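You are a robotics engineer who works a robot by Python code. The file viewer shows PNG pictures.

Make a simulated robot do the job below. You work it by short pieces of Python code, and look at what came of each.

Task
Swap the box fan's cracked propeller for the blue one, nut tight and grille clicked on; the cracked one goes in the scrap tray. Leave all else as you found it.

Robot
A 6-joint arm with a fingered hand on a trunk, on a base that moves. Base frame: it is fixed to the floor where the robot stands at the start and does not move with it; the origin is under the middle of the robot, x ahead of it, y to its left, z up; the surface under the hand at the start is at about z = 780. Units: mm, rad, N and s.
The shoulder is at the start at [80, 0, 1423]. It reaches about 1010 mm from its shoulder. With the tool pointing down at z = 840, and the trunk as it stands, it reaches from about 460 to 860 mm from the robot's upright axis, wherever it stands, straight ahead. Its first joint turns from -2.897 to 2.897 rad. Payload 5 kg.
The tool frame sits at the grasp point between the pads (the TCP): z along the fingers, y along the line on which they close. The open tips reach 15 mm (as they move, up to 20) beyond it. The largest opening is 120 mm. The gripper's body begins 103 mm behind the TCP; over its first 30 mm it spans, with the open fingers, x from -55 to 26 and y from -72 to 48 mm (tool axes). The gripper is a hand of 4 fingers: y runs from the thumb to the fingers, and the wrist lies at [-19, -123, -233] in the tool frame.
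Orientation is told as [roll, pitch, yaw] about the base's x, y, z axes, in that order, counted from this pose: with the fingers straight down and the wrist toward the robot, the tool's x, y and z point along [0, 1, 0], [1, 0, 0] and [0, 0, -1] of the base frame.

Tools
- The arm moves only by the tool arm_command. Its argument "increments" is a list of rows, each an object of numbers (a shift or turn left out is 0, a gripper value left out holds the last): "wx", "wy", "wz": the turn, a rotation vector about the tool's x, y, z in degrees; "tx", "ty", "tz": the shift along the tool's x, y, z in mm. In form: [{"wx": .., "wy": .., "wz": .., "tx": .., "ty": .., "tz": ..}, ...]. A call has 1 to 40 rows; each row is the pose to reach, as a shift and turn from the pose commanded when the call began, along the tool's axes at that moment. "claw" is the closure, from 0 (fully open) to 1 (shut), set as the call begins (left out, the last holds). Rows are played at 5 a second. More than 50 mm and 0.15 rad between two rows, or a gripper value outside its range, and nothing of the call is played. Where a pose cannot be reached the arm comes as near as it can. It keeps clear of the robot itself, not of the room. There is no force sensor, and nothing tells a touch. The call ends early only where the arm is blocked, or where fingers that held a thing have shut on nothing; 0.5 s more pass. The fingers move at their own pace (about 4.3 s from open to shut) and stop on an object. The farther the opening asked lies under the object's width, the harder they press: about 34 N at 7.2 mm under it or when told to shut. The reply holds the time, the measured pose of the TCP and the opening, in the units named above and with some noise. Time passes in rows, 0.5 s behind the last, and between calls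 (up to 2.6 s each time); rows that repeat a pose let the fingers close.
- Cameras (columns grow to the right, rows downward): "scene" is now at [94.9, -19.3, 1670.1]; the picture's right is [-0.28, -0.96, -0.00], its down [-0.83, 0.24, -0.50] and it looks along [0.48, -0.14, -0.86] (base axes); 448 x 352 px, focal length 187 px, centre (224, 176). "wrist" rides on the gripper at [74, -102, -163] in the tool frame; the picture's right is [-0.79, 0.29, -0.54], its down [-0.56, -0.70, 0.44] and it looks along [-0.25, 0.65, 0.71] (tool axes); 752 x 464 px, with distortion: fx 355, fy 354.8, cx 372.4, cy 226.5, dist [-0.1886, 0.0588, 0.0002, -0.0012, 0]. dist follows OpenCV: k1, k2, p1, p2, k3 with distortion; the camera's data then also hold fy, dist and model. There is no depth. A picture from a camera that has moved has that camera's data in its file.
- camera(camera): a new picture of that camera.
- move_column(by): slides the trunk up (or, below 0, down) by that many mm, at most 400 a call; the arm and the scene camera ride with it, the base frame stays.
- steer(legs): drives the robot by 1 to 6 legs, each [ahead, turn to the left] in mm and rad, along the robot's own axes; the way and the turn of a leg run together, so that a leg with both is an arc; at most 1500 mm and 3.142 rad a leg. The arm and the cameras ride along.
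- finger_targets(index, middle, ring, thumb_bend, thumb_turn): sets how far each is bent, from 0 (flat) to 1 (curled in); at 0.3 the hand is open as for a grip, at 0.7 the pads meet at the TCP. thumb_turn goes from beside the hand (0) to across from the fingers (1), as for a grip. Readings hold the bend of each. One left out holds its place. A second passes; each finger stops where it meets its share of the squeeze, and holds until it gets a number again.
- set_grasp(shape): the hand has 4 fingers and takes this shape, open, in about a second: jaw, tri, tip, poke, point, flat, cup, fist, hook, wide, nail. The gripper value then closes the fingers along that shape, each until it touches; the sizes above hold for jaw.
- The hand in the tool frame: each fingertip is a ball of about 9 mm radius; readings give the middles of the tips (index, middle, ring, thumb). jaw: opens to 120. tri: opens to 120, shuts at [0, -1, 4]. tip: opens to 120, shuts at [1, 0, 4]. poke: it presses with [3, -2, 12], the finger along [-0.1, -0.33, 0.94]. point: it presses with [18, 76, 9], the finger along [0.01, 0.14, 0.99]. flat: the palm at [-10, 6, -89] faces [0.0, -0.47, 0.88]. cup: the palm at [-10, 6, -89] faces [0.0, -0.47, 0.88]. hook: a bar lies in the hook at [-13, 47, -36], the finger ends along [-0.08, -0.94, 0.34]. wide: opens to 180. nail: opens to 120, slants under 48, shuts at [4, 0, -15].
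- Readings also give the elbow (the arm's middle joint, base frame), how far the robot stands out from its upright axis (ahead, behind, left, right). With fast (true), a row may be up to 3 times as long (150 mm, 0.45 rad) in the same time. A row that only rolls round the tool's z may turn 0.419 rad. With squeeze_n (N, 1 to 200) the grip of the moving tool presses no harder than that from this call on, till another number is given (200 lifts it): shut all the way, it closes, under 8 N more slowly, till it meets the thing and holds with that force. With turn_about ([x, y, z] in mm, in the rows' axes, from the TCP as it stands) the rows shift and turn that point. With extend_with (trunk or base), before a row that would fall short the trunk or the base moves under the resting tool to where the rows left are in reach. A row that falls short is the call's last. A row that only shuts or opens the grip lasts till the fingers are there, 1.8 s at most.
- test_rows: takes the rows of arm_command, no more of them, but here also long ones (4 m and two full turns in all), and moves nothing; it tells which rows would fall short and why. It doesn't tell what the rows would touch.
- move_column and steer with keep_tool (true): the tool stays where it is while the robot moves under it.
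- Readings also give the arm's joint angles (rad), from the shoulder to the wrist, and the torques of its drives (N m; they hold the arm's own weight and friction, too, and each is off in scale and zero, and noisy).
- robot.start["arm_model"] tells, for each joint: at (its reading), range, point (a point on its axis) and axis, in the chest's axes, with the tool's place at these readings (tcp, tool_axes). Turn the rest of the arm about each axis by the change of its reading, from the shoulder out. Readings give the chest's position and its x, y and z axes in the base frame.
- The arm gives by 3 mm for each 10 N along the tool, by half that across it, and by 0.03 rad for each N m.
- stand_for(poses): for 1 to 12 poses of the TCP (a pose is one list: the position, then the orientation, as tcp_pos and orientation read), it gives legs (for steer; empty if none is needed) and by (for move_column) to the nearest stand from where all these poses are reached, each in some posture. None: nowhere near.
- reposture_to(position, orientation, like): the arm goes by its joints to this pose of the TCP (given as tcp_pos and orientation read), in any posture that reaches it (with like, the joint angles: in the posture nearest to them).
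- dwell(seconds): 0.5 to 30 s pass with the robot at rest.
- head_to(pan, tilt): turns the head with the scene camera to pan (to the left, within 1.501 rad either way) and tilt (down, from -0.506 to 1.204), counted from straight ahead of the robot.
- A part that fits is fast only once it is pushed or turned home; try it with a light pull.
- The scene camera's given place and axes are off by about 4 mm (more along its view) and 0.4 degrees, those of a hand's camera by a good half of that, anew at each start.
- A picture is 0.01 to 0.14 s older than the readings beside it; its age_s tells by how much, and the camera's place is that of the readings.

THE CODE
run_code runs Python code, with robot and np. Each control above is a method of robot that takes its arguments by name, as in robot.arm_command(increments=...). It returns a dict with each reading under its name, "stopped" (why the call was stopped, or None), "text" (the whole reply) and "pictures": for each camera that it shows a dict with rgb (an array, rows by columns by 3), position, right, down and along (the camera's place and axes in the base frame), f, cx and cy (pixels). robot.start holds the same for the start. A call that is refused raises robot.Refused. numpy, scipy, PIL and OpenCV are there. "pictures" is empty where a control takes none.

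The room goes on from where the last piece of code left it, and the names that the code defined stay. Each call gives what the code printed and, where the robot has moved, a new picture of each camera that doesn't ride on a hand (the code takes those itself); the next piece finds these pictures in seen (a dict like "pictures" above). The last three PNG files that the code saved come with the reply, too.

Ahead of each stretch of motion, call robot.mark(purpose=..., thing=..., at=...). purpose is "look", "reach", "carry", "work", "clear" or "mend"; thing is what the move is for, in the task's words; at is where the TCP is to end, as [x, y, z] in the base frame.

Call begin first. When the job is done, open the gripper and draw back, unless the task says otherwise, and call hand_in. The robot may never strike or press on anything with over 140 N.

Request:
begin()

```text
The code runs in /workdir/runs/start0.
time: 0.0
tcp_pos: [384.2, -344.5, 1015.3]
orientation: [0.0, 0.0, 0.001]
finger_gap: 119.7
shape: jaw
bend: [0.3, 0.3, 0.3, 0.3, 0.97]
fingertips: [[8.5, 68.5, 4.4], [-14.3, 69.5, 4.8], [-36.0, 69.2, -0.3], [0.0, -68.6, 1.7]]
joint angles: [1.107, 0.246, 0.0, 2.101, 0.616, -1.946, -0.756]
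joint torques: [0.48, 16.08, -0.35, 7.62, 0.93, 1.11, 0.02]
elbow: [142.0, -123.4, 1037.5]
trunk travel left (down, up): [-702.0, 138.0]
robot x, y, heading: [-1.4, -0.6, 0.002]
stands out: [477.0, 296.0, 338.0, 419.0]
chest position: [-1.1, -1.1, 1423.9]
chest axes: [[1.0, 0.0, 0.0], [0.0, 1.0, 0.0001], [0.0, -0.0001, 1.0]]
head pan, tilt: [-0.286, 1.044]
at 0 s; pictures: scene
```

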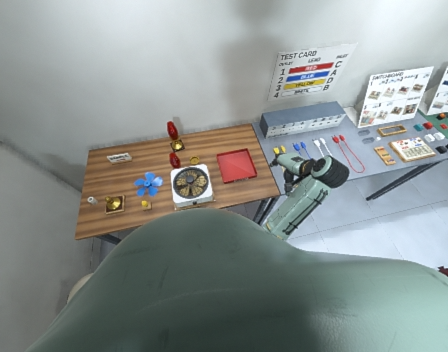

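```python
from PIL import Image
import cv2
s=robot.start
print(s.keys())
print(s['text'])
print(s['arm_model'])
p=s['pictures']['scene']
print({k:v for k,v in p.items() if k!='rgb'})
def save(rgb,name,box=None,k=1):
    im=Image.fromarray(rgb)
    if box: im=im.crop(box)
    im=im.resize((int(im.width*k),int(im.height*k)),Image.LANCZOS)
    im.save(name)
save(p['rgb'],'a.png',(70,100,300,250),6)
r=robot.camera(camera='wrist')
w=r['pictures']['wrist']
print({k:v for k,v in w.items() if k!='rgb'})
save(w['rgb'],'w.png',None,2)
```

```text
dict_keys(['stopped', 'text', 'time', 'tcp_pos', 'orientation', 'finger_gap', 'shape', 'bend', 'fingertips', 'joint angles', 'joint torques', 'elbow', 'trunk travel left (down, up)', 'robot x, y, heading', 'stands out', 'chest position', 'chest axes', 'head pan, tilt', 'pictures', 'arm_model'])
time: 0.0
tcp_pos: [384.2, -344.5, 1015.3]
orientation: [0.0, 0.0, 0.001]
finger_gap: 119.7
shape: jaw
bend: [0.3, 0.3, 0.3, 0.3, 0.97]
fingertips: [[8.5, 68.5, 4.4], [-14.3, 69.5, 4.8], [-36.0, 69.2, -0.3], [0.0, -68.6, 1.7]]
joint angles: [1.107, 0.246, 0.0, 2.101, 0.616, -1.946, -0.756]
joint torques: [0.48, 16.08, -0.35, 7.62, 0.93, 1.11, 0.02]
elbow: [142.0, -123.4, 1037.5]
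trunk travel left (down, up): [-702.0, 138.0]
robot x, y, heading: [-1.4, -0.6, 0.002]
stands out: [477.0, 296.0, 338.0, 419.0]
chest position: [-1.1, -1.1, 1423.9]
chest axes: [[1.0, 0.0, 0.0], [0.0, 1.0, 0.0001], [0.0, -0.0001, 1.0]]
head pan, tilt: [-0.286, 1.044]
{'at': [1.10619, 0.24539, 0.0, 2.10138, 0.6161, -1.94674, -0.75625], 'range': [[-2.86234, 2.86234], [-1.15192, 2.16421], [0.0, 0.0], [0.03491, 2.56563], [-2.86234, 2.86234], [-2.00713, 2.00713], [-3.00197, 3.00197]], 'point': [[79.9, 0.2, 105.1], [79.9, 0.2, 0.1], [93.2, -26.4, -118.4], [141.1, -121.9, -385.4], [188.0, -215.5, -336.9], [261.9, -363.0, -175.0], [304.0, -363.0, -230.9]], 'axis': [[0.0, -0.0001, -1.0], [-0.894, -0.4481, 0.0], [0.0, 0.0, 0.0], [-0.894, -0.4481, 0.0], [0.3198, -0.638, 0.7005], [-0.5483, -0.7276, -0.4123], [0.6014, -0.0005, -0.7989]], 'slides': [False, False, False, False, False, False, False], 'tcp': [384.7, -343.6, -408.0], 'tool_axes': [[0.0001, 1.0, -0.0005], [1.0, -0.0001, -0.0005], [-0.0005, -0.0005, -1.0]]}
{'position': array([  94.9,  -19.3, 1670.1]), 'right': array([-2.825e-01, -9.593e-01, -1.000e-04]), 'down': array([-0.8287,  0.2441, -0.5037]), 'along': array([ 0.4832, -0.1422, -0.8639]), 'f': 187.4, 'cx': 224.0, 'cy': 176.0, 'age_s': 0.043}
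{'position': array([ 281.9, -271. , 1177.3]), 'right': array([ 0.2891, -0.7892,  0.5418]), 'down': array([-0.7   , -0.5603, -0.4427]), 'along': array([ 0.653 , -0.2513, -0.7145]), 'f': 355.0, 'cx': 372.4, 'cy': 226.5, 'fy': 354.8, 'dist': array([-0.1886,  0.0588,  0.0002, -0.0012,  0.    ]), 'model': 'radial', 'age_s': 0.051}
at 0 s; pictures: a.png, w.png
```

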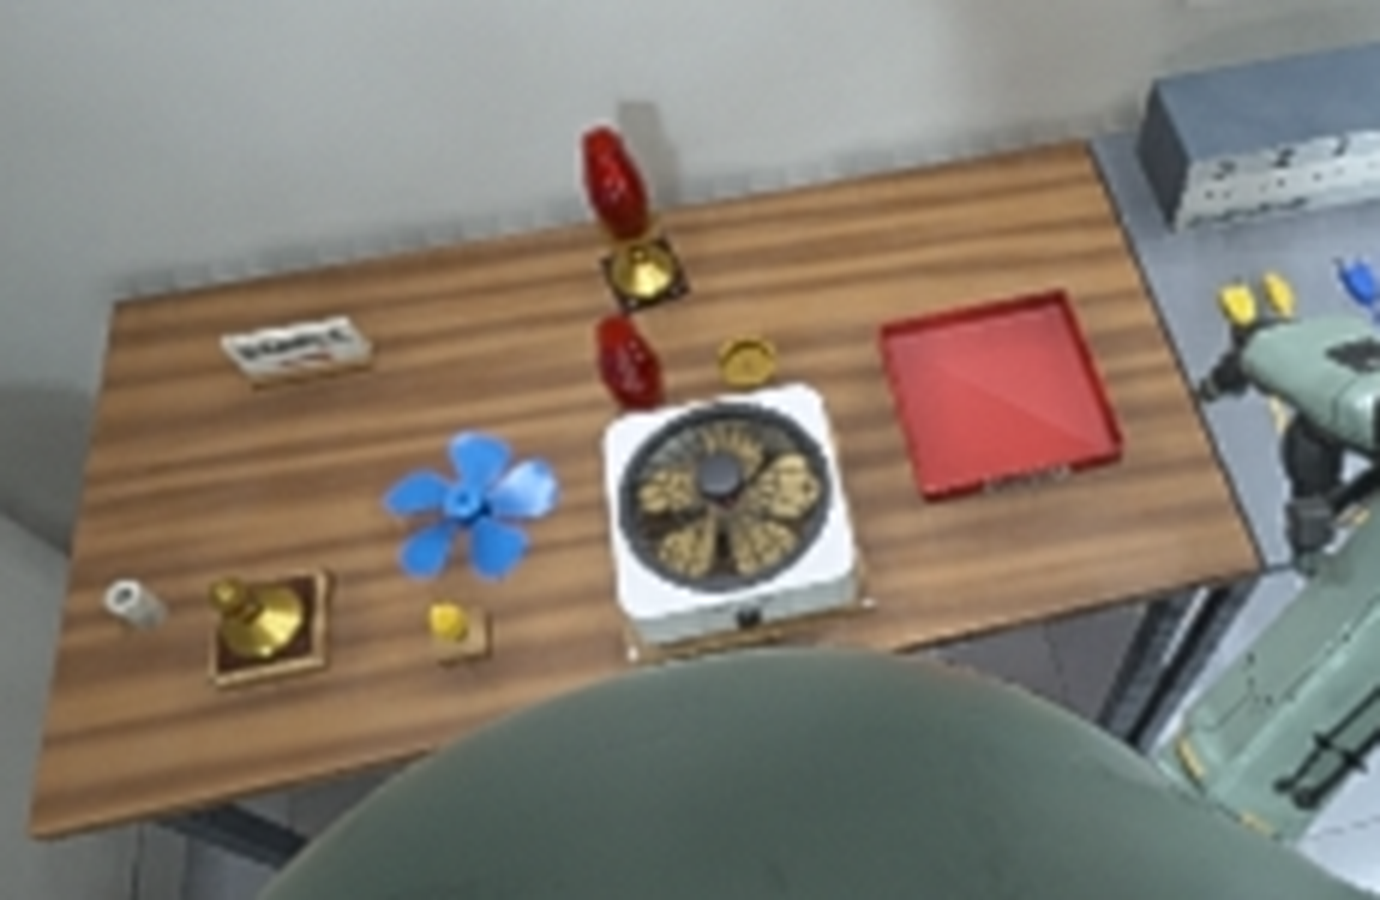

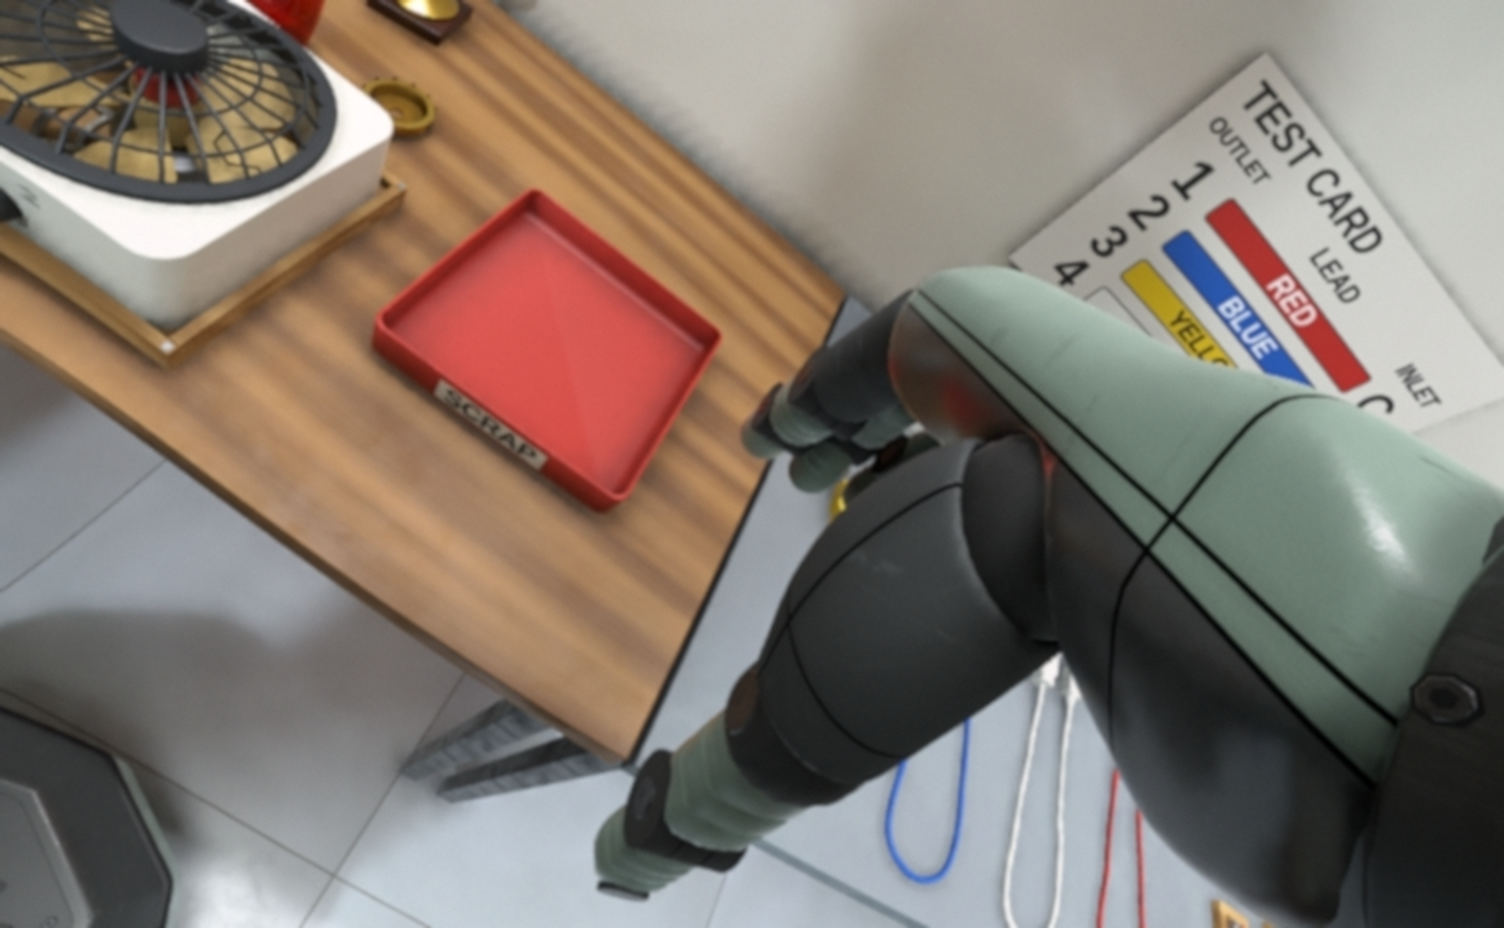

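```python
def grab(cam,n=6):
    ps=[robot.camera(camera=cam)['pictures'][cam] for i in range(n)]
    q=dict(ps[-1])
    q['rgb']=np.mean([x['rgb'].astype(float) for x in ps],0).round().astype(np.uint8)
    for k in ['position','right','down','along']:
        q[k]=np.mean([x[k] for x in ps],0)
    return q
def ray(p,u,v):
    if 'dist' in p:
        K=np.array([[p['f'],0,p['cx']],[0,p['fy'],p['cy']],[0,0,1]])
        xy=cv2.undistortPointsIter(np.array([[[u,v]]],float),K,np.array(p['dist']),None,None,(cv2.TERM_CRITERIA_COUNT|cv2.TERM_CRITERIA_EPS,100,1e-9))[0,0]
    else:
        xy=[(u-p['cx'])/p['f'],(v-p['cy'])/p['f']]
    d=xy[0]*p['right']+xy[1]*p['down']+p['along']
    return d/np.linalg.norm(d)
def onz(p,u,v,z):
    d=ray(p,u,v); return p['position']+d*(z-p['position'][2])/d[2]
def proj(p,P):
    P=np.atleast_2d(P).astype(float)-p['position']
    x=P@p['right'];y=P@p['down'];z=P@p['along']
    x=x/z;y=y/z
    if 'dist' in p:
        k1,k2,p1,p2,k3=p['dist'];r2=x*x+y*y
        f=1+k1*r2+k2*r2*r2
        x,y=x*f+2*p1*x*y+p2*(r2+2*x*x),y*f+p1*(r2+2*y*y)+2*p2*x*y
        return np.c_[x*p['f']+p['cx'],y*p['fy']+p['cy']]
    return np.c_[x*p['f']+p['cx'],y*p['f']+p['cy']]
def tri(obs):
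    A=np.zeros((3,3));b=np.zeros(3)
    for p,u,v in obs:
        d=ray(p,u,v);M=np.eye(3)-np.outer(d,d);A+=M;b+=M@p['position']
    X=np.linalg.solve(A,b)
    return X,[np.round(proj(p,X)[0]-[u,v],1) for p,u,v in obs]
np.set_printoptions(precision=2,suppress=True)
S0=grab('scene',10);W0=grab('wrist',6)
save(S0['rgb'],'a.png',(125,140,225,220),14)
save(W0['rgb'],'w.png',(0,0,250,200),6)
save(S0['rgb'],'b.png',(75,140,175,220),14)
print(robot.camera(camera='scene')['time'])
# tray corners
for (a,b),(c,d) in [((880,328),(533,190)),((1063,290),(720,335)),((1122,447),(612,502)),((924,493),(376,318))]:
    print(tri([(S0,70+a/6-.5,100+b/6-.5),(W0,c/2-.5,d/2-.5)]))
print('knob',tri([(S0,70+718/6-.5,100+473/6-.5),(W0,160/2-.5,22/2-.5)]))
print('table corner',tri([(S0,70+1260/6-.5,100+570/6-.5),(W0,632/2-.5,752/2-.5)]))
print('table corner',tri([(S0,70+1088/6-.5,100+142/6-.5),(W0,845/2-.5,297/2-.5)]))
print('frame screw',tri([(S0,70+868/6-.5,100+603/6-.5),(W0,167/2-.5,347/2-.5)]))
```

```text
Traceback (most recent call last):
  File "code2", line 40, in <module>
    print(robot.camera(camera='scene')['time'])
          ~~~~~~~~~~~~~~~~~~~~~~~~~~~~^^^^^^^^
KeyError: 'time'
at 0 s; pictures: a.png, w.png, b.png
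```

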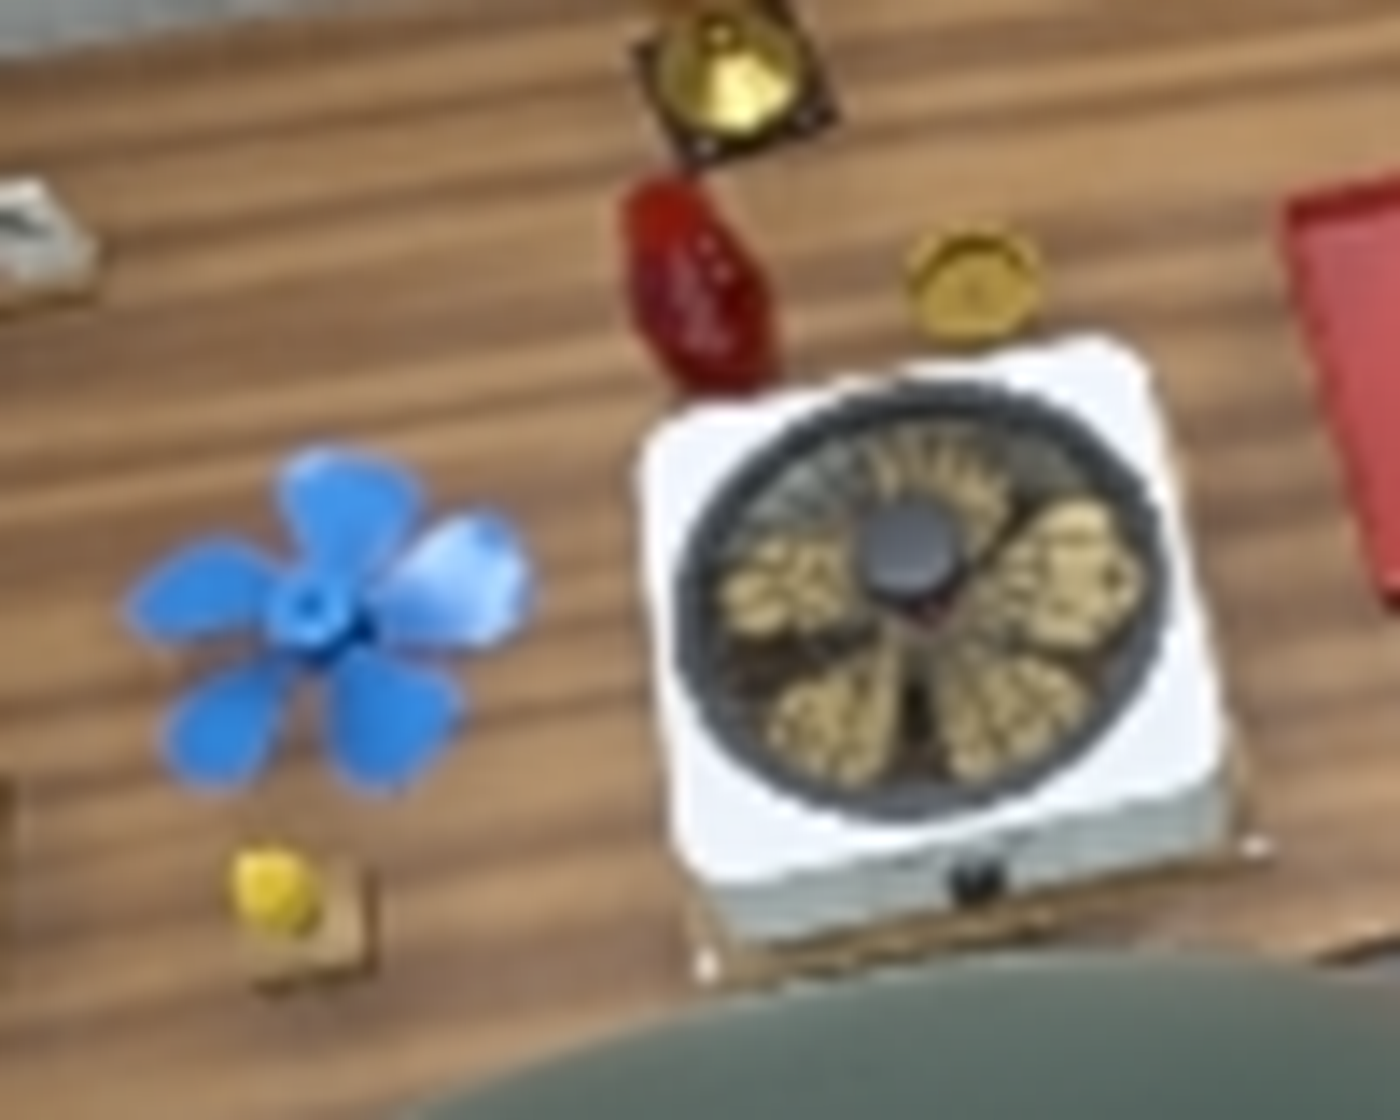

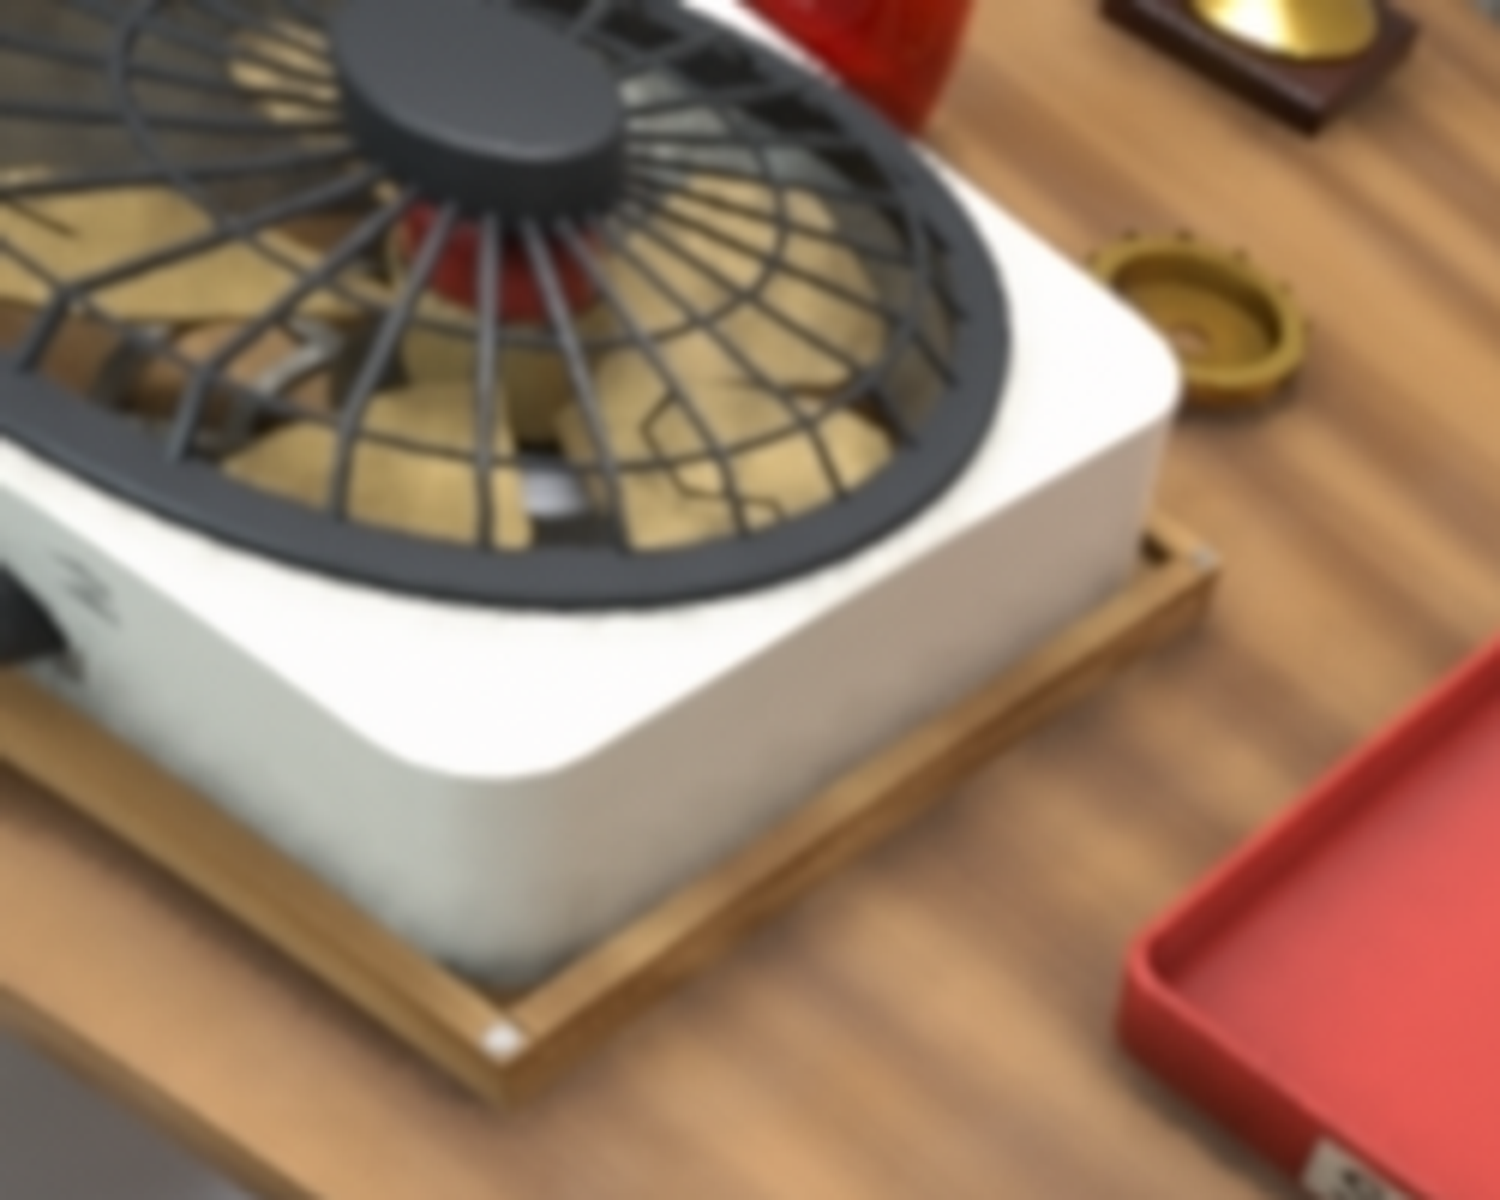

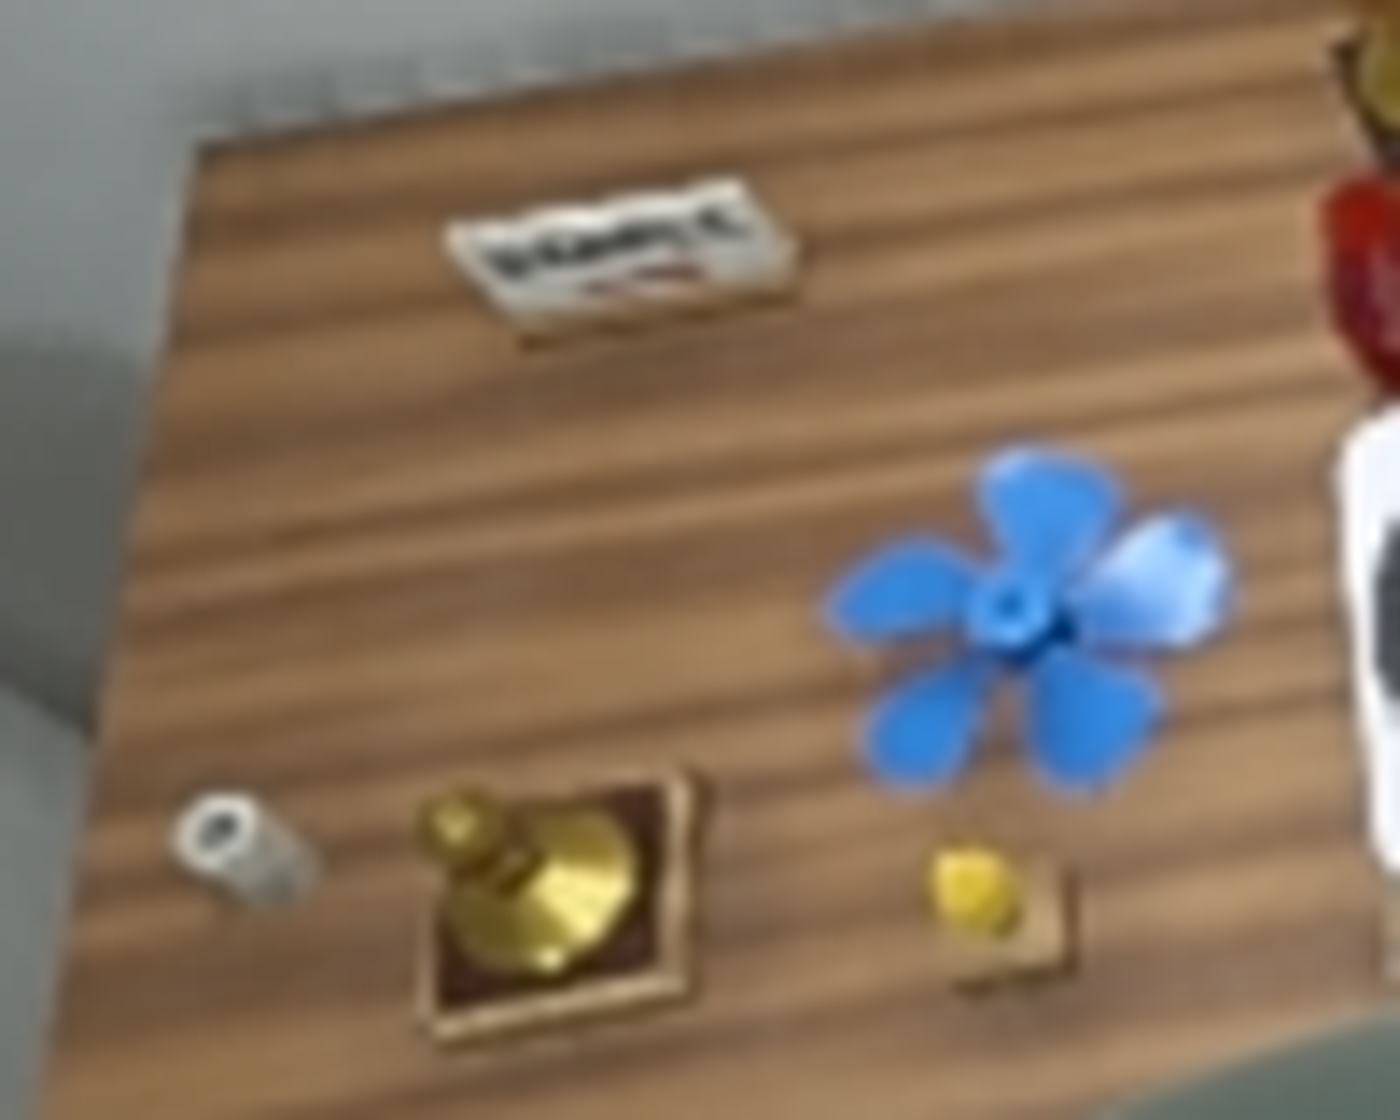

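```python
for (a,b),(c,d) in [((880,328),(533,190)),((1063,290),(720,335)),((1122,447),(612,502)),((924,493),(376,318))]:
    print(tri([(S0,70+a/6-.5,100+b/6-.5),(W0,c/2-.5,d/2-.5)]))
sa=lambda a,b:(S0,125+a/14-.5,140+b/14-.5)
sb=lambda a,b:(S0,75+a/14-.5,140+b/14-.5)
wa=lambda a,b:(W0,a/6-.5,b/6-.5)
print('knob',tri([sa(908,548),wa(478,65)]))
print('table corner',tri([(S0,70+1260/6-.5,100+570/6-.5),(W0,632/2-.5,752/2-.5)]))
print('table corner',tri([(S0,70+1088/6-.5,100+142/6-.5),(W0,845/2-.5,297/2-.5)]))
print('frame screw',tri([sa(1255,846),wa(502,1040)]))
print('gold ring',tri([sa(972,292),wa(1188,338)]))
print('fan corner',tri([sa(1215,765),wa(497,778)]),tri([sa(1130,348),wa(1178,385)]))
print('screw2',onz(*sa(708,965),795))
for z in (800,820,840):print('blue hub',onz(*sa(308,606),z))
for q in [(128,605),(340,447),(533,570),(410,790),(190,780)]:print('blade',onz(*sa(*q),795))
print('yellow',onz(*sa(270,880),840),onz(*sa(310,925),790))
print('chimney',onz(*sa(730,390),780),onz(*sa(660,205),900))
print('lamp',onz(*sa(735,80),790))
print('lampbase',onz(*sb(560,900),790))
print('sign',onz(*sb(520,340),780),onz(*sb(800,285),780))
print('table',onz(*sb(198,150),780),onz(S0,70+30/6,100+835/6,780))
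print(robot.camera(camera='scene')['text'])
```

```text
(array([ 732.92, -158.45,  796.56]), [array([-0.2,  0.6]), array([ 2.3, -0.7])])
(array([ 739.75, -349.58,  781.9 ]), [array([-0.2,  0.3]), array([ 1.2, -0. ])])
(array([ 554.14, -341.96,  768.31]), [array([-0.3,  1.1]), array([ 4. , -2.1])])
(array([ 546.27, -149.22,  798.71]), [array([-0. ,  0.6]), array([ 2.2, -1.5])])
knob (array([561.25,  16.4 , 887.68]), [array([-0. ,  0.8]), array([ 3.5, -1.5])])
table corner (array([ 412.37, -425.57,  750.4 ]), [array([0.4, 0.3]), array([-0.2, -2.2])])
table corner (array([ 952.56, -459.61,  753.81]), [array([-0.2,  0.1]), array([0.7, 0.2])])
frame screw (array([459.48, -76.22, 792.38]), [array([0.3, 1.1]), array([ 3.8, -4. ])])
gold ring (array([741.58, -26.32, 773.04]), [array([-0.2,  0.9]), array([ 3. , -1.3])])
fan corner (array([472.21, -67.05, 844.56]), [array([0.1, 0.9]), array([ 3.3, -2.8])]) (array([648.13, -77.52, 843.57]), [array([-0.2,  1. ]), array([ 3.7, -1.7])])
screw2 [475.44 119.19 795.  ]
blue hub [657.17 240.48 800.  ]
blue hub [644.24 234.51 820.  ]
blue hub [631.32 228.54 840.  ]
blade [680.07 307.25 795.  ]
blade [728.74 224.11 795.  ]
blade [652.01 158.42 795.  ]
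blade [572.71 212.67 795.  ]
blade [599.38 289.16 795.  ]
yellow [527.9  249.57 840.  ] [532.5  253.41 790.  ]
chimney [722.58  74.9  780.  ] [725.02  73.81 900.  ]
lamp [872.54  46.38 790.  ]
lampbase [587.59 406.93 790.  ]
sign [851.73 427.4  780.  ] [847.6  316.52 780.  ]
table [992.57 560.01 780.  ] [463.89 585.93 780.  ]
taken
at 0 s; pictures: none, as the robot has not moved
```

```python
from scipy.spatial.transform import Rotation as Rot
from scipy.optimize import least_squares
am=robot.start['arm_model']
Q0=np.array(am['at']);RNG=np.array(am['range']);PT=np.array(am['point']);AX=np.array(am['axis'])
TA=np.array(am['tool_axes']).T
R0=np.array([[0,1,0],[1,0,0],[0,0,-1.]]).T
def RofO(o): return Rot.from_euler('xyz',o).as_matrix()@R0
def OofR(R): return Rot.from_matrix(R@R0.T).as_euler('xyz')
def fk(q,full=False):
    R=np.eye(3);t=np.zeros(3);pts=[]
    for i in range(7):
        pts.append(R@PT[i]+t)
        if i==2: continue
        Ri=Rot.from_rotvec(AX[i]/np.linalg.norm(AX[i])*(q[i]-Q0[i])).as_matrix()
        t=t+R@(PT[i]-Ri@PT[i]);R=R@Ri
    if full: return R@np.array(am['tcp'])+t,R@TA,np.array(pts)
    return R@np.array(am['tcp'])+t,R@TA
IDX=[0,1,3,4,5,6]
CH=np.array(robot.start['chest position'])
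def ik(P,R,q0,ch=None):
    ch=CH if ch is None else ch
    def f(x):
        q=np.zeros(7);q[IDX]=x
        p,r=fk(q)
        return np.r_[p+ch-P,200*Rot.from_matrix(r@R.T).as_rotvec()]
    x0=np.clip(np.array(q0)[IDX],RNG[IDX,0]+1e-4,RNG[IDX,1]-1e-4)
    s=least_squares(f,x0,bounds=(RNG[IDX,0],RNG[IDX,1]))
    q=np.zeros(7);q[IDX]=s.x
    return q,np.linalg.norm(s.fun)
for dz in (0,-100):
  ch=CH+[0,0,dz]
  qq,e=ik(np.array([561,16,860.]),RofO([0,0,0]),Q0,ch)
  for sg in (1,-1):
    q=qq
    for y in range(0,200,20):
        q,e=ik(np.array([561,16,860.]),RofO([0,0,np.radians(sg*y)]),q,ch)
        print(dz,sg*y,q,round(e,1),fk(q,True)[2][3]+ch)
```

```text
0 0 [ 0.01 -0.03  0.    1.94  0.   -1.27 -0.01] 0.0 [ 104.88   -1.11 1015.85]
0 20 [ 0.12  0.01  0.    1.9   0.28 -1.32 -0.45] 0.0 [ 120.87   -5.82 1017.22]
0 40 [ 0.19  0.09  0.    1.81  0.49 -1.46 -0.83] 0.0 [ 150.88  -14.78 1021.66]
0 60 [ 0.22  0.18  0.    1.68  0.61 -1.63 -1.16] 0.0 [ 188.43  -25.79 1030.78]
0 80 [ 0.22  0.29  0.    1.54  0.67 -1.8  -1.45] 0.0 [ 228.41  -34.42 1044.85]
0 100 [ 0.19  0.39  0.    1.38  0.65 -1.95 -1.74] 0.0 [ 267.01  -37.19 1062.72]
0 120 [ 0.14  0.47  0.    1.22  0.58 -2.01 -2.04] 18.4 [ 296.93  -32.12 1079.46]
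0 140 [ 0.08  0.76  0.    0.63  0.4  -2.01 -2.45] 38.6 [ 387.6   -24.83 1156.92]
0 160 [ 0.01  0.9   0.    0.37  0.22 -2.01 -2.78] 36.2 [ 420.84   -4.4  1199.83]
0 180 [-0.07  0.93  0.    0.3   0.05 -2.01 -3.  ] 38.0 [ 427.29   23.43 1211.36]
0 0 [ 0.01 -0.03  0.    1.94  0.   -1.27 -0.01] 0.0 [ 104.88   -1.11 1015.85]
0 -20 [-0.11 -0.02  0.    1.93 -0.28 -1.33  0.45] 0.0 [ 107.68    2.33 1016.05]
0 -40 [-0.21  0.03  0.    1.88 -0.5  -1.48  0.85] 0.0 [ 128.08    9.7  1018.14]
0 -60 [-0.27  0.11  0.    1.77 -0.63 -1.68  1.18] 0.0 [ 160.21   21.98 1023.86]
0 -80 [-0.3   0.21  0.    1.64 -0.68 -1.87  1.49] 0.0 [ 198.1    35.43 1034.5 ]
0 -100 [-0.28  0.31  0.    1.5  -0.65 -2.01  1.8 ] 6.7 [ 232.41   43.9  1047.62]
0 -120 [-0.25  0.35  0.    1.39 -0.56 -2.01  2.12] 39.5 [ 250.14   42.95 1055.25]
0 -140 [-0.19  0.87  0.    0.38 -0.32 -2.01  2.64] 52.0 [ 409.75   64.17 1192.71]
0 -160 [-0.13  0.93  0.    0.29 -0.14 -2.01  2.93] 41.5 [ 425.3    44.26 1211.51]
0 -180 [-0.03  0.95  0.    0.27  0.02 -2.01  3.  ] 52.1 [ 431.6     9.22 1217.39]
-100 0 [ 0.01  0.06  0.    2.15  0.   -1.57 -0.01] 0.0 [142.97  -1.39 920.09]
-100 20 [ 0.12  0.1   0.    2.11  0.27 -1.61 -0.37] 0.0 [157.48 -10.08 922.77]
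-100 40 [ 0.19  0.17  0.    2.01  0.49 -1.72 -0.7 ] 0.0 [184.39 -21.22 929.41]
-100 60 [ 0.22  0.26  0.    1.88  0.64 -1.86 -0.99] 0.0 [217.77 -32.44 940.65]
-100 80 [ 0.22  0.36  0.    1.74  0.73 -2.01 -1.27] 0.4 [252.64 -39.88 955.87]
-100 100 [ 0.2   0.37  0.    1.65  0.75 -2.01 -1.55] 36.8 [259.58 -38.33 959.06]
-100 120 [ 0.17  0.39  0.    1.59  0.71 -2.01 -1.84] 74.3 [265.83 -32.3  961.65]
-100 140 [ 0.11  0.39  0.    1.55  0.59 -2.01 -2.16] 109.1 [269.72 -21.64 962.92]
-100 160 [ 0.03  0.38  0.    1.55  0.36 -2.01 -2.55] 136.1 [264.68  -5.69 959.74]
-100 180 [-0.08  0.32  0.    1.62  0.03 -2.01 -3.  ] 148.7 [244.06  12.   950.12]
-100 0 [ 0.01  0.06  0.    2.15  0.   -1.57 -0.01] 0.0 [142.97  -1.39 920.09]
-100 -20 [-0.11  0.07  0.    2.14 -0.27 -1.62  0.37] 0.0 [145.31   6.58 920.54]
-100 -40 [-0.21  0.12  0.    2.08 -0.5  -1.74  0.71] 0.0 [163.45  17.33 924.3 ]
-100 -60 [-0.27  0.2   0.    1.98 -0.67 -1.91  1.01] 0.0 [192.    30.92 932.29]
-100 -80 [-0.3   0.25  0.    1.87 -0.75 -2.01  1.3 ] 14.9 [210.98  39.73 939.11]
-100 -100 [-0.3   0.25  0.    1.8  -0.76 -2.01  1.61] 52.0 [212.2   39.62 939.52]
-100 -120 [-0.27  0.26  0.    1.75 -0.69 -2.01  1.94] 88.5 [214.63  36.72 940.08]
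-100 -140 [-0.23  0.26  0.    1.71 -0.55 -2.01  2.31] 120.4 [218.41  31.49 940.96]
-100 -160 [-0.17  0.28  0.    1.68 -0.31 -2.01  2.76] 142.4 [226.12  23.74 943.28]
-100 -180 [-0.06  0.29  0.    1.67 -0.06 -2.01  3.  ] 153.8 [232.97   8.71 945.32]
at 0 s; pictures: none, as the robot has not moved
```

```python
def yawrange(P,ch):
    qq,e=ik(np.array(P),RofO([0,0,0]),Q0,ch);out=[]
    for sg in (1,-1):
        q=qq;last=None
        for y in range(0,200,5):
            q,e=ik(np.array(P),RofO([0,0,np.radians(sg*y)]),q,ch)
            if e>0.5:break
            last=sg*y
        out.append(last)
    return out
for x in (480,520,561):
  for dz in (0,20,40,60,80,100,130):
    print(x,dz,yawrange([x,16,855.],CH+[0,0,dz]))
for P in ([840,-200,810],[820,200,810],[640,-250,810],[650,238,800],[480,-200,790]):
    for dz in (0,40,80):
        y=np.arctan2(P[1],P[0]-80)
        print(P,dz,ik(np.array(P,float),RofO([0,0,y]),[0,0,0,1.9,0,-1.2,0],CH+[0,0,dz]))
# top view map
def ortho(p,z,x0,x1,y0,y1,s):
    xs=np.arange(x1,x0,-1/s);ys=np.arange(y1,y0,-1/s)
    X,Y=np.meshgrid(xs,ys,indexing='ij')
    uv=proj(p,np.c_[X.ravel(),Y.ravel(),np.full(X.size,z)]).astype(np.float32)
    return cv2.remap(p['rgb'],uv[:,0].reshape(X.shape),uv[:,1].reshape(X.shape),cv2.INTER_CUBIC)
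def orthog(p,z,x0,x1,y0,y1,s,g):
    im=ortho(p,z,x0,x1,y0,y1,s).copy()
    ov=im.copy()
    for x in np.arange(np.ceil(x0/g)*g,x1,g):
        v=int(round((x1-x)*s));cv2.line(ov,(0,v),(im.shape[1],v),(0,255,0),1);cv2.putText(im,str(int(x)),(2,v-2),0,.45,(255,255,0),1);cv2.putText(ov,str(int(x)),(2,v-2),0,.45,(255,255,0),1)
    for y in np.arange(np.ceil(y0/g)*g,y1,g):
        u=int(round((y1-y)*s));cv2.line(ov,(u,0),(u,im.shape[0]),(0,255,0),1);cv2.putText(im,str(int(y)),(u+2,12),0,.45,(255,255,0),1);cv2.putText(ov,str(int(y)),(u+2,12),0,.45,(255,255,0),1)
    return cv2.addWeighted(im,.65,ov,.35,0)
save(orthog(S0,765,380,1020,-500,620,1.3,100),'a.png')
```

```text
480 0 [95, -85]
480 20 [100, -90]
480 40 [105, -95]
480 60 [115, -100]
480 80 [125, -110]
480 100 [135, -120]
480 130 [175, -165]
520 0 [100, -90]
520 20 [105, -95]
520 40 [115, -100]
520 60 [125, -110]
520 80 [140, -120]
520 100 [170, -135]
520 130 [170, -165]
561 0 [110, -95]
561 20 [115, -100]
561 40 [130, -110]
561 60 [155, -120]
561 80 [170, -165]
561 100 [170, -165]
561 130 [135, -150]
[840, -200, 810] 0 (array([ 0.28,  0.95,  0.  ,  0.21,  0.02, -0.48, -0.04]), np.float64(12.101605937757105))
[840, -200, 810] 40 (array([ 0.28,  0.89,  0.  ,  0.21,  0.  , -0.38, -0.02]), np.float64(30.21483394750697))
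[840, -200, 810] 80 (array([ 0.28,  0.84,  0.  ,  0.21, -0.02, -0.3 ,  0.01]), np.float64(50.76051233557459))
[820, 200, 810] 0 (array([-0.23,  0.88,  0.  ,  0.34,  0.03, -0.58, -0.05]), np.float64(3.8451796020924486e-13))
[820, 200, 810] 40 (array([-0.24,  0.89,  0.  ,  0.21,  0.02, -0.41, -0.04]), np.float64(16.61097325095887))
[820, 200, 810] 80 (array([-0.24,  0.83,  0.  ,  0.21, -0.  , -0.32, -0.01]), np.float64(37.07388939782209))
[640, -250, 810] 0 (array([ 0.46,  0.28,  0.  ,  1.4 ,  0.03, -1.04, -0.04]), np.float64(3.1369842089911187e-12))
[640, -250, 810] 40 (array([ 0.46,  0.29,  0.  ,  1.28,  0.03, -0.92, -0.05]), np.float64(2.910948077140524e-13))
[640, -250, 810] 80 (array([ 0.46,  0.31,  0.  ,  1.13,  0.03, -0.79, -0.05]), np.float64(1.289236704768164e-13))
[650, 238, 800] 0 (array([-0.36,  0.29,  0.  ,  1.35,  0.03, -1.  , -0.05]), np.float64(2.9377172388601476e-13))
[650, 238, 800] 40 (array([-0.36,  0.3 ,  0.  ,  1.22,  0.03, -0.88, -0.05]), np.float64(1.1485863817777996e-11))
[650, 238, 800] 80 (array([-0.36,  0.33,  0.  ,  1.06,  0.03, -0.75, -0.06]), np.float64(3.7890589950576974e-13))
[480, -200, 790] 0 (array([ 0.52, -0.14,  0.  ,  1.84,  0.04, -1.06, -0.06]), np.float64(3.6894467261080923e-13))
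[480, -200, 790] 40 (array([ 0.52, -0.13,  0.  ,  1.72,  0.04, -0.95, -0.07]), np.float64(3.828519937374209e-12))
[480, -200, 790] 80 (array([ 0.52, -0.12,  0.  ,  1.59,  0.05, -0.83, -0.08]), np.float64(2.6881226297724533e-13))
at 0 s; pictures: a.png
```

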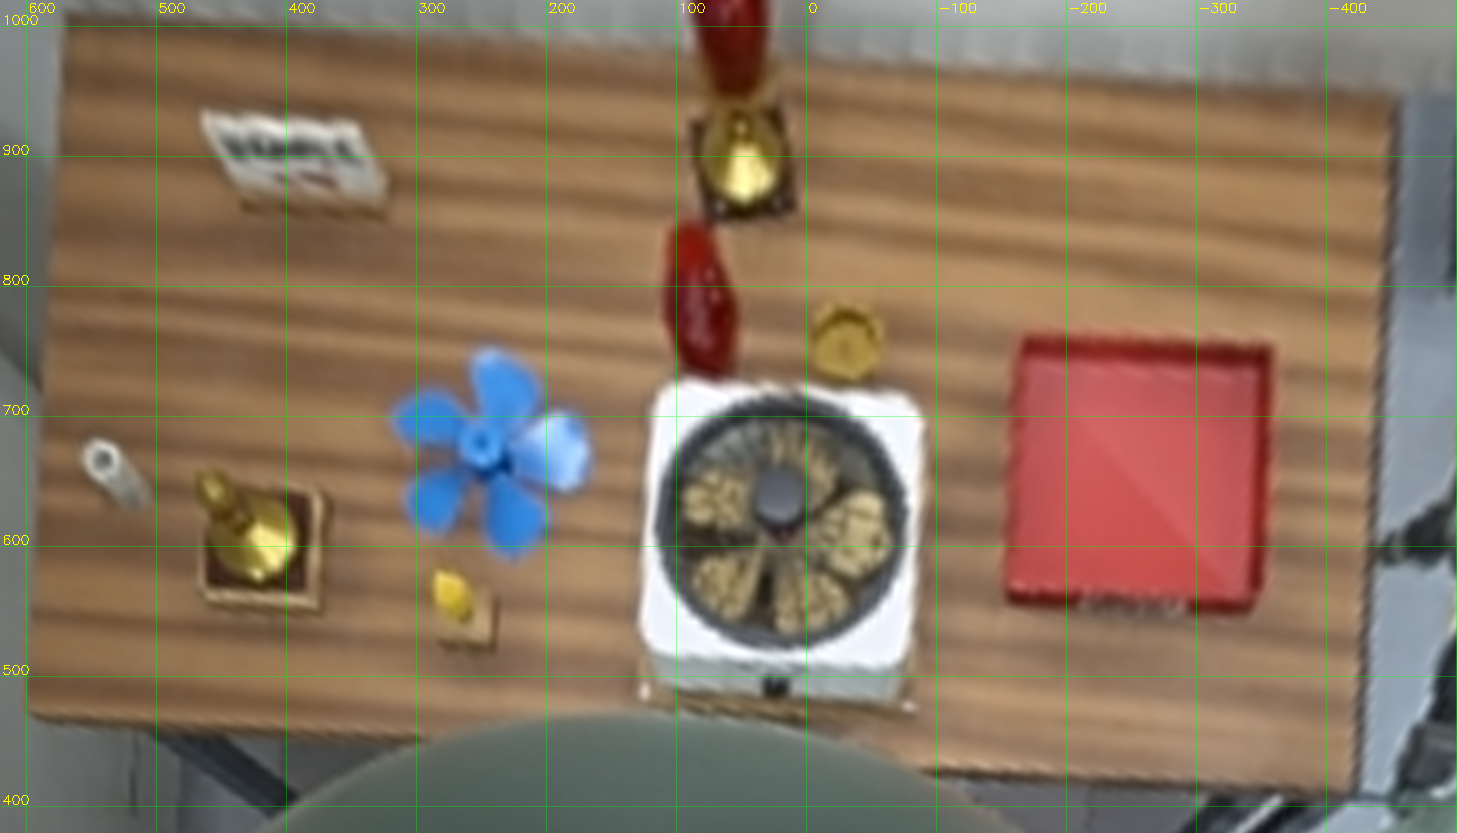

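```python
from scipy.interpolate import CubicSpline, PchipInterpolator
CP=np.array([384.3,-344.5,1015.6]);CR=RofO([0,0,0])
LOG=[]
def show(r,keys=('time','stopped','tcp_pos','orientation','finger_gap','bend','fingertips','joint angles','joint torques','chest position')):
    for k in keys: print(k,':',r.get(k))
def rows_of(poses):
    rows=[]
    for P,R in poses:
        t=CR.T@(np.array(P,float)-CP);w=np.degrees(Rot.from_matrix(CR.T@R).as_rotvec())
        rows.append(dict(tx=float(t[0]),ty=float(t[1]),tz=float(t[2]),wx=float(w[0]),wy=float(w[1]),wz=float(w[2])))
    return rows
def play(poses,**kw):
    global CP,CR,LAST
    r=robot.arm_command(increments=rows_of(poses),**kw)
    CP=np.array(poses[-1][0],float);CR=poses[-1][1]
    LAST=r;LOG.append((CP.copy(),CR.copy(),{k:v for k,v in r.items() if k!='pictures'}))
    if r['stopped']: print('STOPPED',r['text'])
    return r
def path(wps,R=None,step=35,astep=0.12,rad=30,nmin=1):
    """polyline with rounded corners, eased"""
    R=CR if R is None else R
    pts=[CP]+[np.array(w,float) for w in wps]
    dense=[pts[0]]
    for i in range(1,len(pts)-1):
        a,b,c=pts[i-1],pts[i],pts[i+1]
        d=min(rad,np.linalg.norm(b-a)/2,np.linalg.norm(c-b)/2)
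        p0=b+(a-b)/np.linalg.norm(a-b)*d;p2=b+(c-b)/np.linalg.norm(c-b)*d
        for t in np.linspace(0,1,10): dense.append((1-t)**2*p0+2*t*(1-t)*b+t*t*p2)
    dense.append(pts[-1]);dense=np.array(dense)
    s=np.r_[0,np.cumsum(np.linalg.norm(np.diff(dense,axis=0),axis=1))]
    rv=Rot.from_matrix(CR.T@R).as_rotvec()
    n=int(max(nmin,np.ceil(s[-1]/step),np.ceil(np.linalg.norm(rv)/astep)))
    v=np.ones(n) if n<3 else np.r_[.5,np.ones(n-1),.5]
    f=np.cumsum(v)/v.sum()
    return [(np.array([np.interp(x*s[-1],s,dense[:,k]) for k in range(3)]),CR@Rot.from_rotvec(rv*x).as_matrix()) for x in f]
def Y(deg): return RofO([0,0,np.radians(deg)])
robot.mark(purpose='reach',thing='grille',at=[561,16,880])
r=robot.set_grasp(shape='tri');show(r)
r=play(path([[561,16,985]],Y(0)),claw=0.25);show(r);print(r['pictures'].keys())
W1=grab('wrist');save(W1['rgb'],'w.png',None,2)
```

```text
time : 0.9
stopped : None
tcp_pos : [384.2, -344.5, 1015.4]
orientation : [0.0, 0.0, 0.001]
finger_gap : 118.4
bend : [0.31, 0.3, 0.94, 0.3, 0.97]
fingertips : [[11.4, 68.6, 3.5], [-10.4, 69.0, 5.4], [-32.6, -8.5, -62.7], [0.2, -69.0, 2.2]]
joint angles : [1.107, 0.246, 0.0, 2.101, 0.616, -1.946, -0.756]
joint torques : [0.29, 15.61, -0.48, 7.57, 0.91, 1.06, 0.02]
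chest position : [-1.2, -1.1, 1423.9]
time : 4.0
stopped : None
tcp_pos : [560.2, 17.3, 984.6]
orientation : [-0.002, 0.001, -0.001]
finger_gap : 89.6
bend : [0.4, 0.4, 0.95, 0.4, 0.99]
fingertips : [[10.4, 53.4, 4.6], [-11.6, 53.3, 5.1], [-32.7, -8.5, -65.3], [-0.1, -54.5, 4.4]]
joint angles : [0.009, 0.094, 0.0, 2.199, 0.002, -1.649, -0.007]
joint torques : [0.62, 13.2, -0.35, 8.82, 0.22, 1.56, -0.03]
chest position : [-1.3, -1.1, 1423.9]
dict_keys([])
at 4 s; pictures: scene, w.png
```

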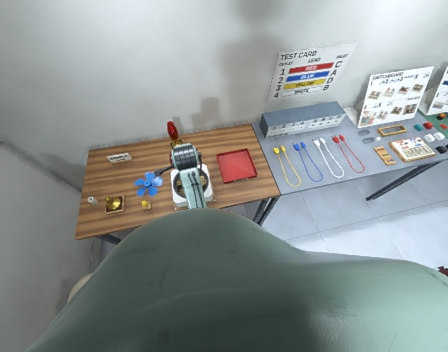

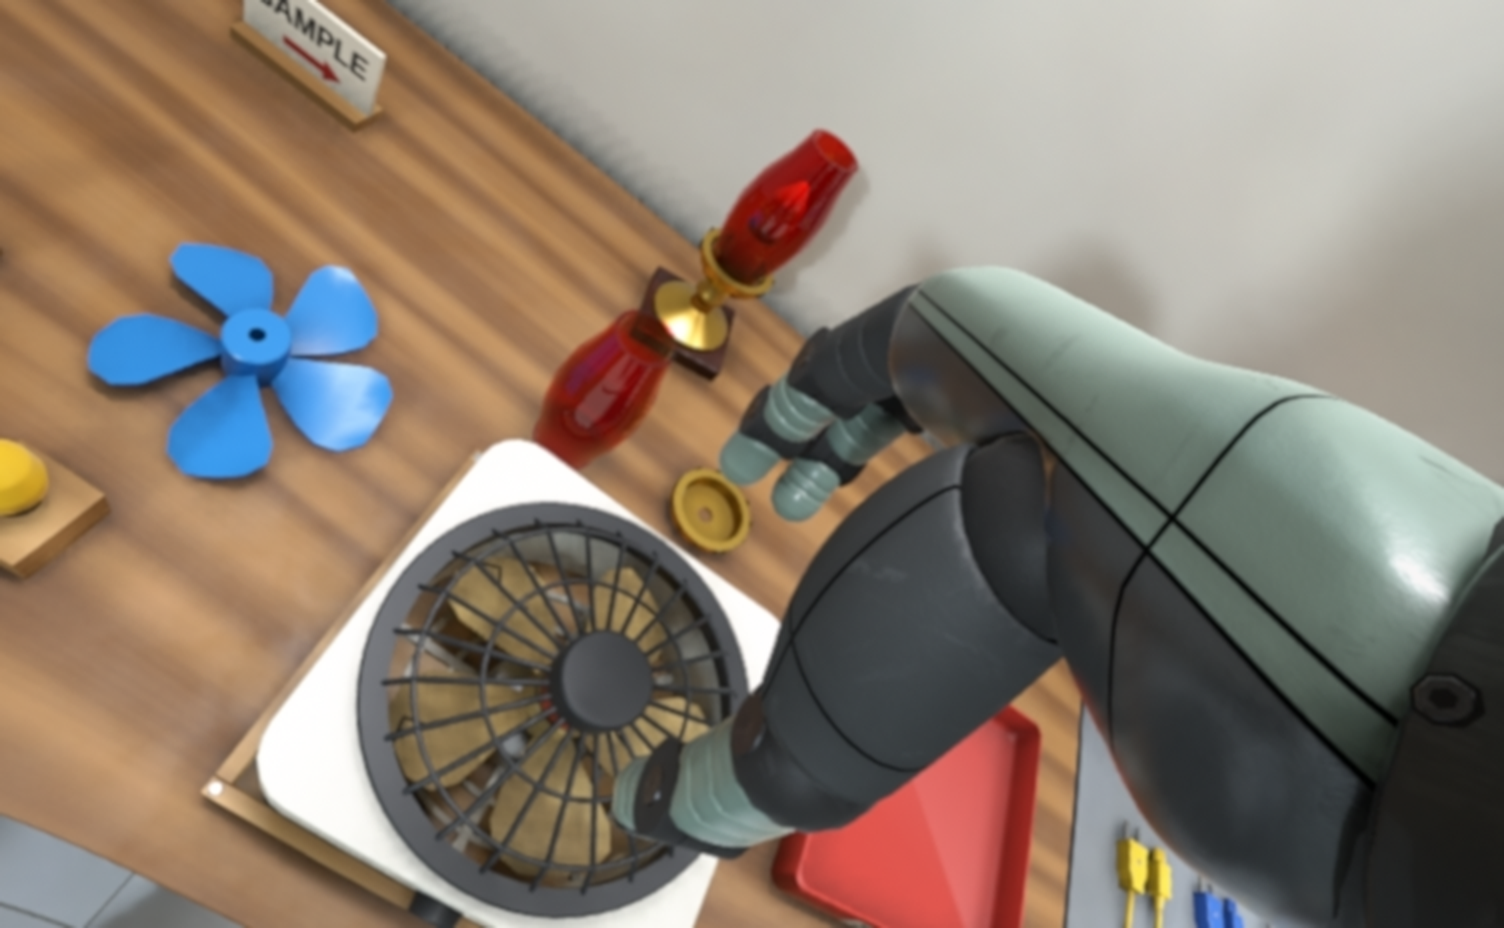

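```python
w1=lambda a,b:(W1,a/2-.5,b/2-.5)
print('knob',tri([w1(608,679),wa(478,65)]))
print('gold',tri([w1(706,514),wa(1188,338)]))
print('lamp base corner',tri([w1(713,378),wa(1315,130)]))
print('tray corner',tri([w1(775,872),(W0,376/2-.5,318/2-.5)]))
print('blue',tri([w1(257,334),sa(308,606)]))
print('screw',tri([w1(215,789),sa(708,965)]))
print('tips',proj(W1,np.array(r['tcp_pos'])+np.array(r['fingertips'])@RofO(r['orientation']).T)*2+1)
save(W1['rgb'],'a.png',(165,235,395,464),6)
save(W1['rgb'],'b.png',(35,110,205,250),8)
a=orthog(W1,887,500,620,-45,75,6,10);b=orthog(W0,887,500,620,-45,75,6,10)
save(np.hstack([a,b]),'c.png')
```

```text
knob (array([555.81,  15.35, 888.07]), [array([ 0.3, -0.2]), array([-0.2,  0.1])])
gold (array([726.95, -30.12, 780.54]), [array([-0.2,  0.2]), array([ 0.2, -0.1])])
lamp base corner (array([834.54,   7.03, 781.27]), [array([-0.,  0.]), array([0., 0.])])
tray corner (array([ 541.74, -146.43,  794.07]), [array([ 2.5, -2.2]), array([-2.5,  1.5])])
blue (array([629.61, 226.77, 836.01]), [array([ 0.1, -4.6]), array([0.7, 0.6])])
screw (array([463.19, 116.12, 822.72]), [array([1.9, 0.5]), array([-0.3,  0.1])])
tips [[756.99 451.88]
 [806.38 488.67]
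 [996.89 609.82]
 [669.44 777.92]]
at 4 s; pictures: a.png, b.png, c.png
```

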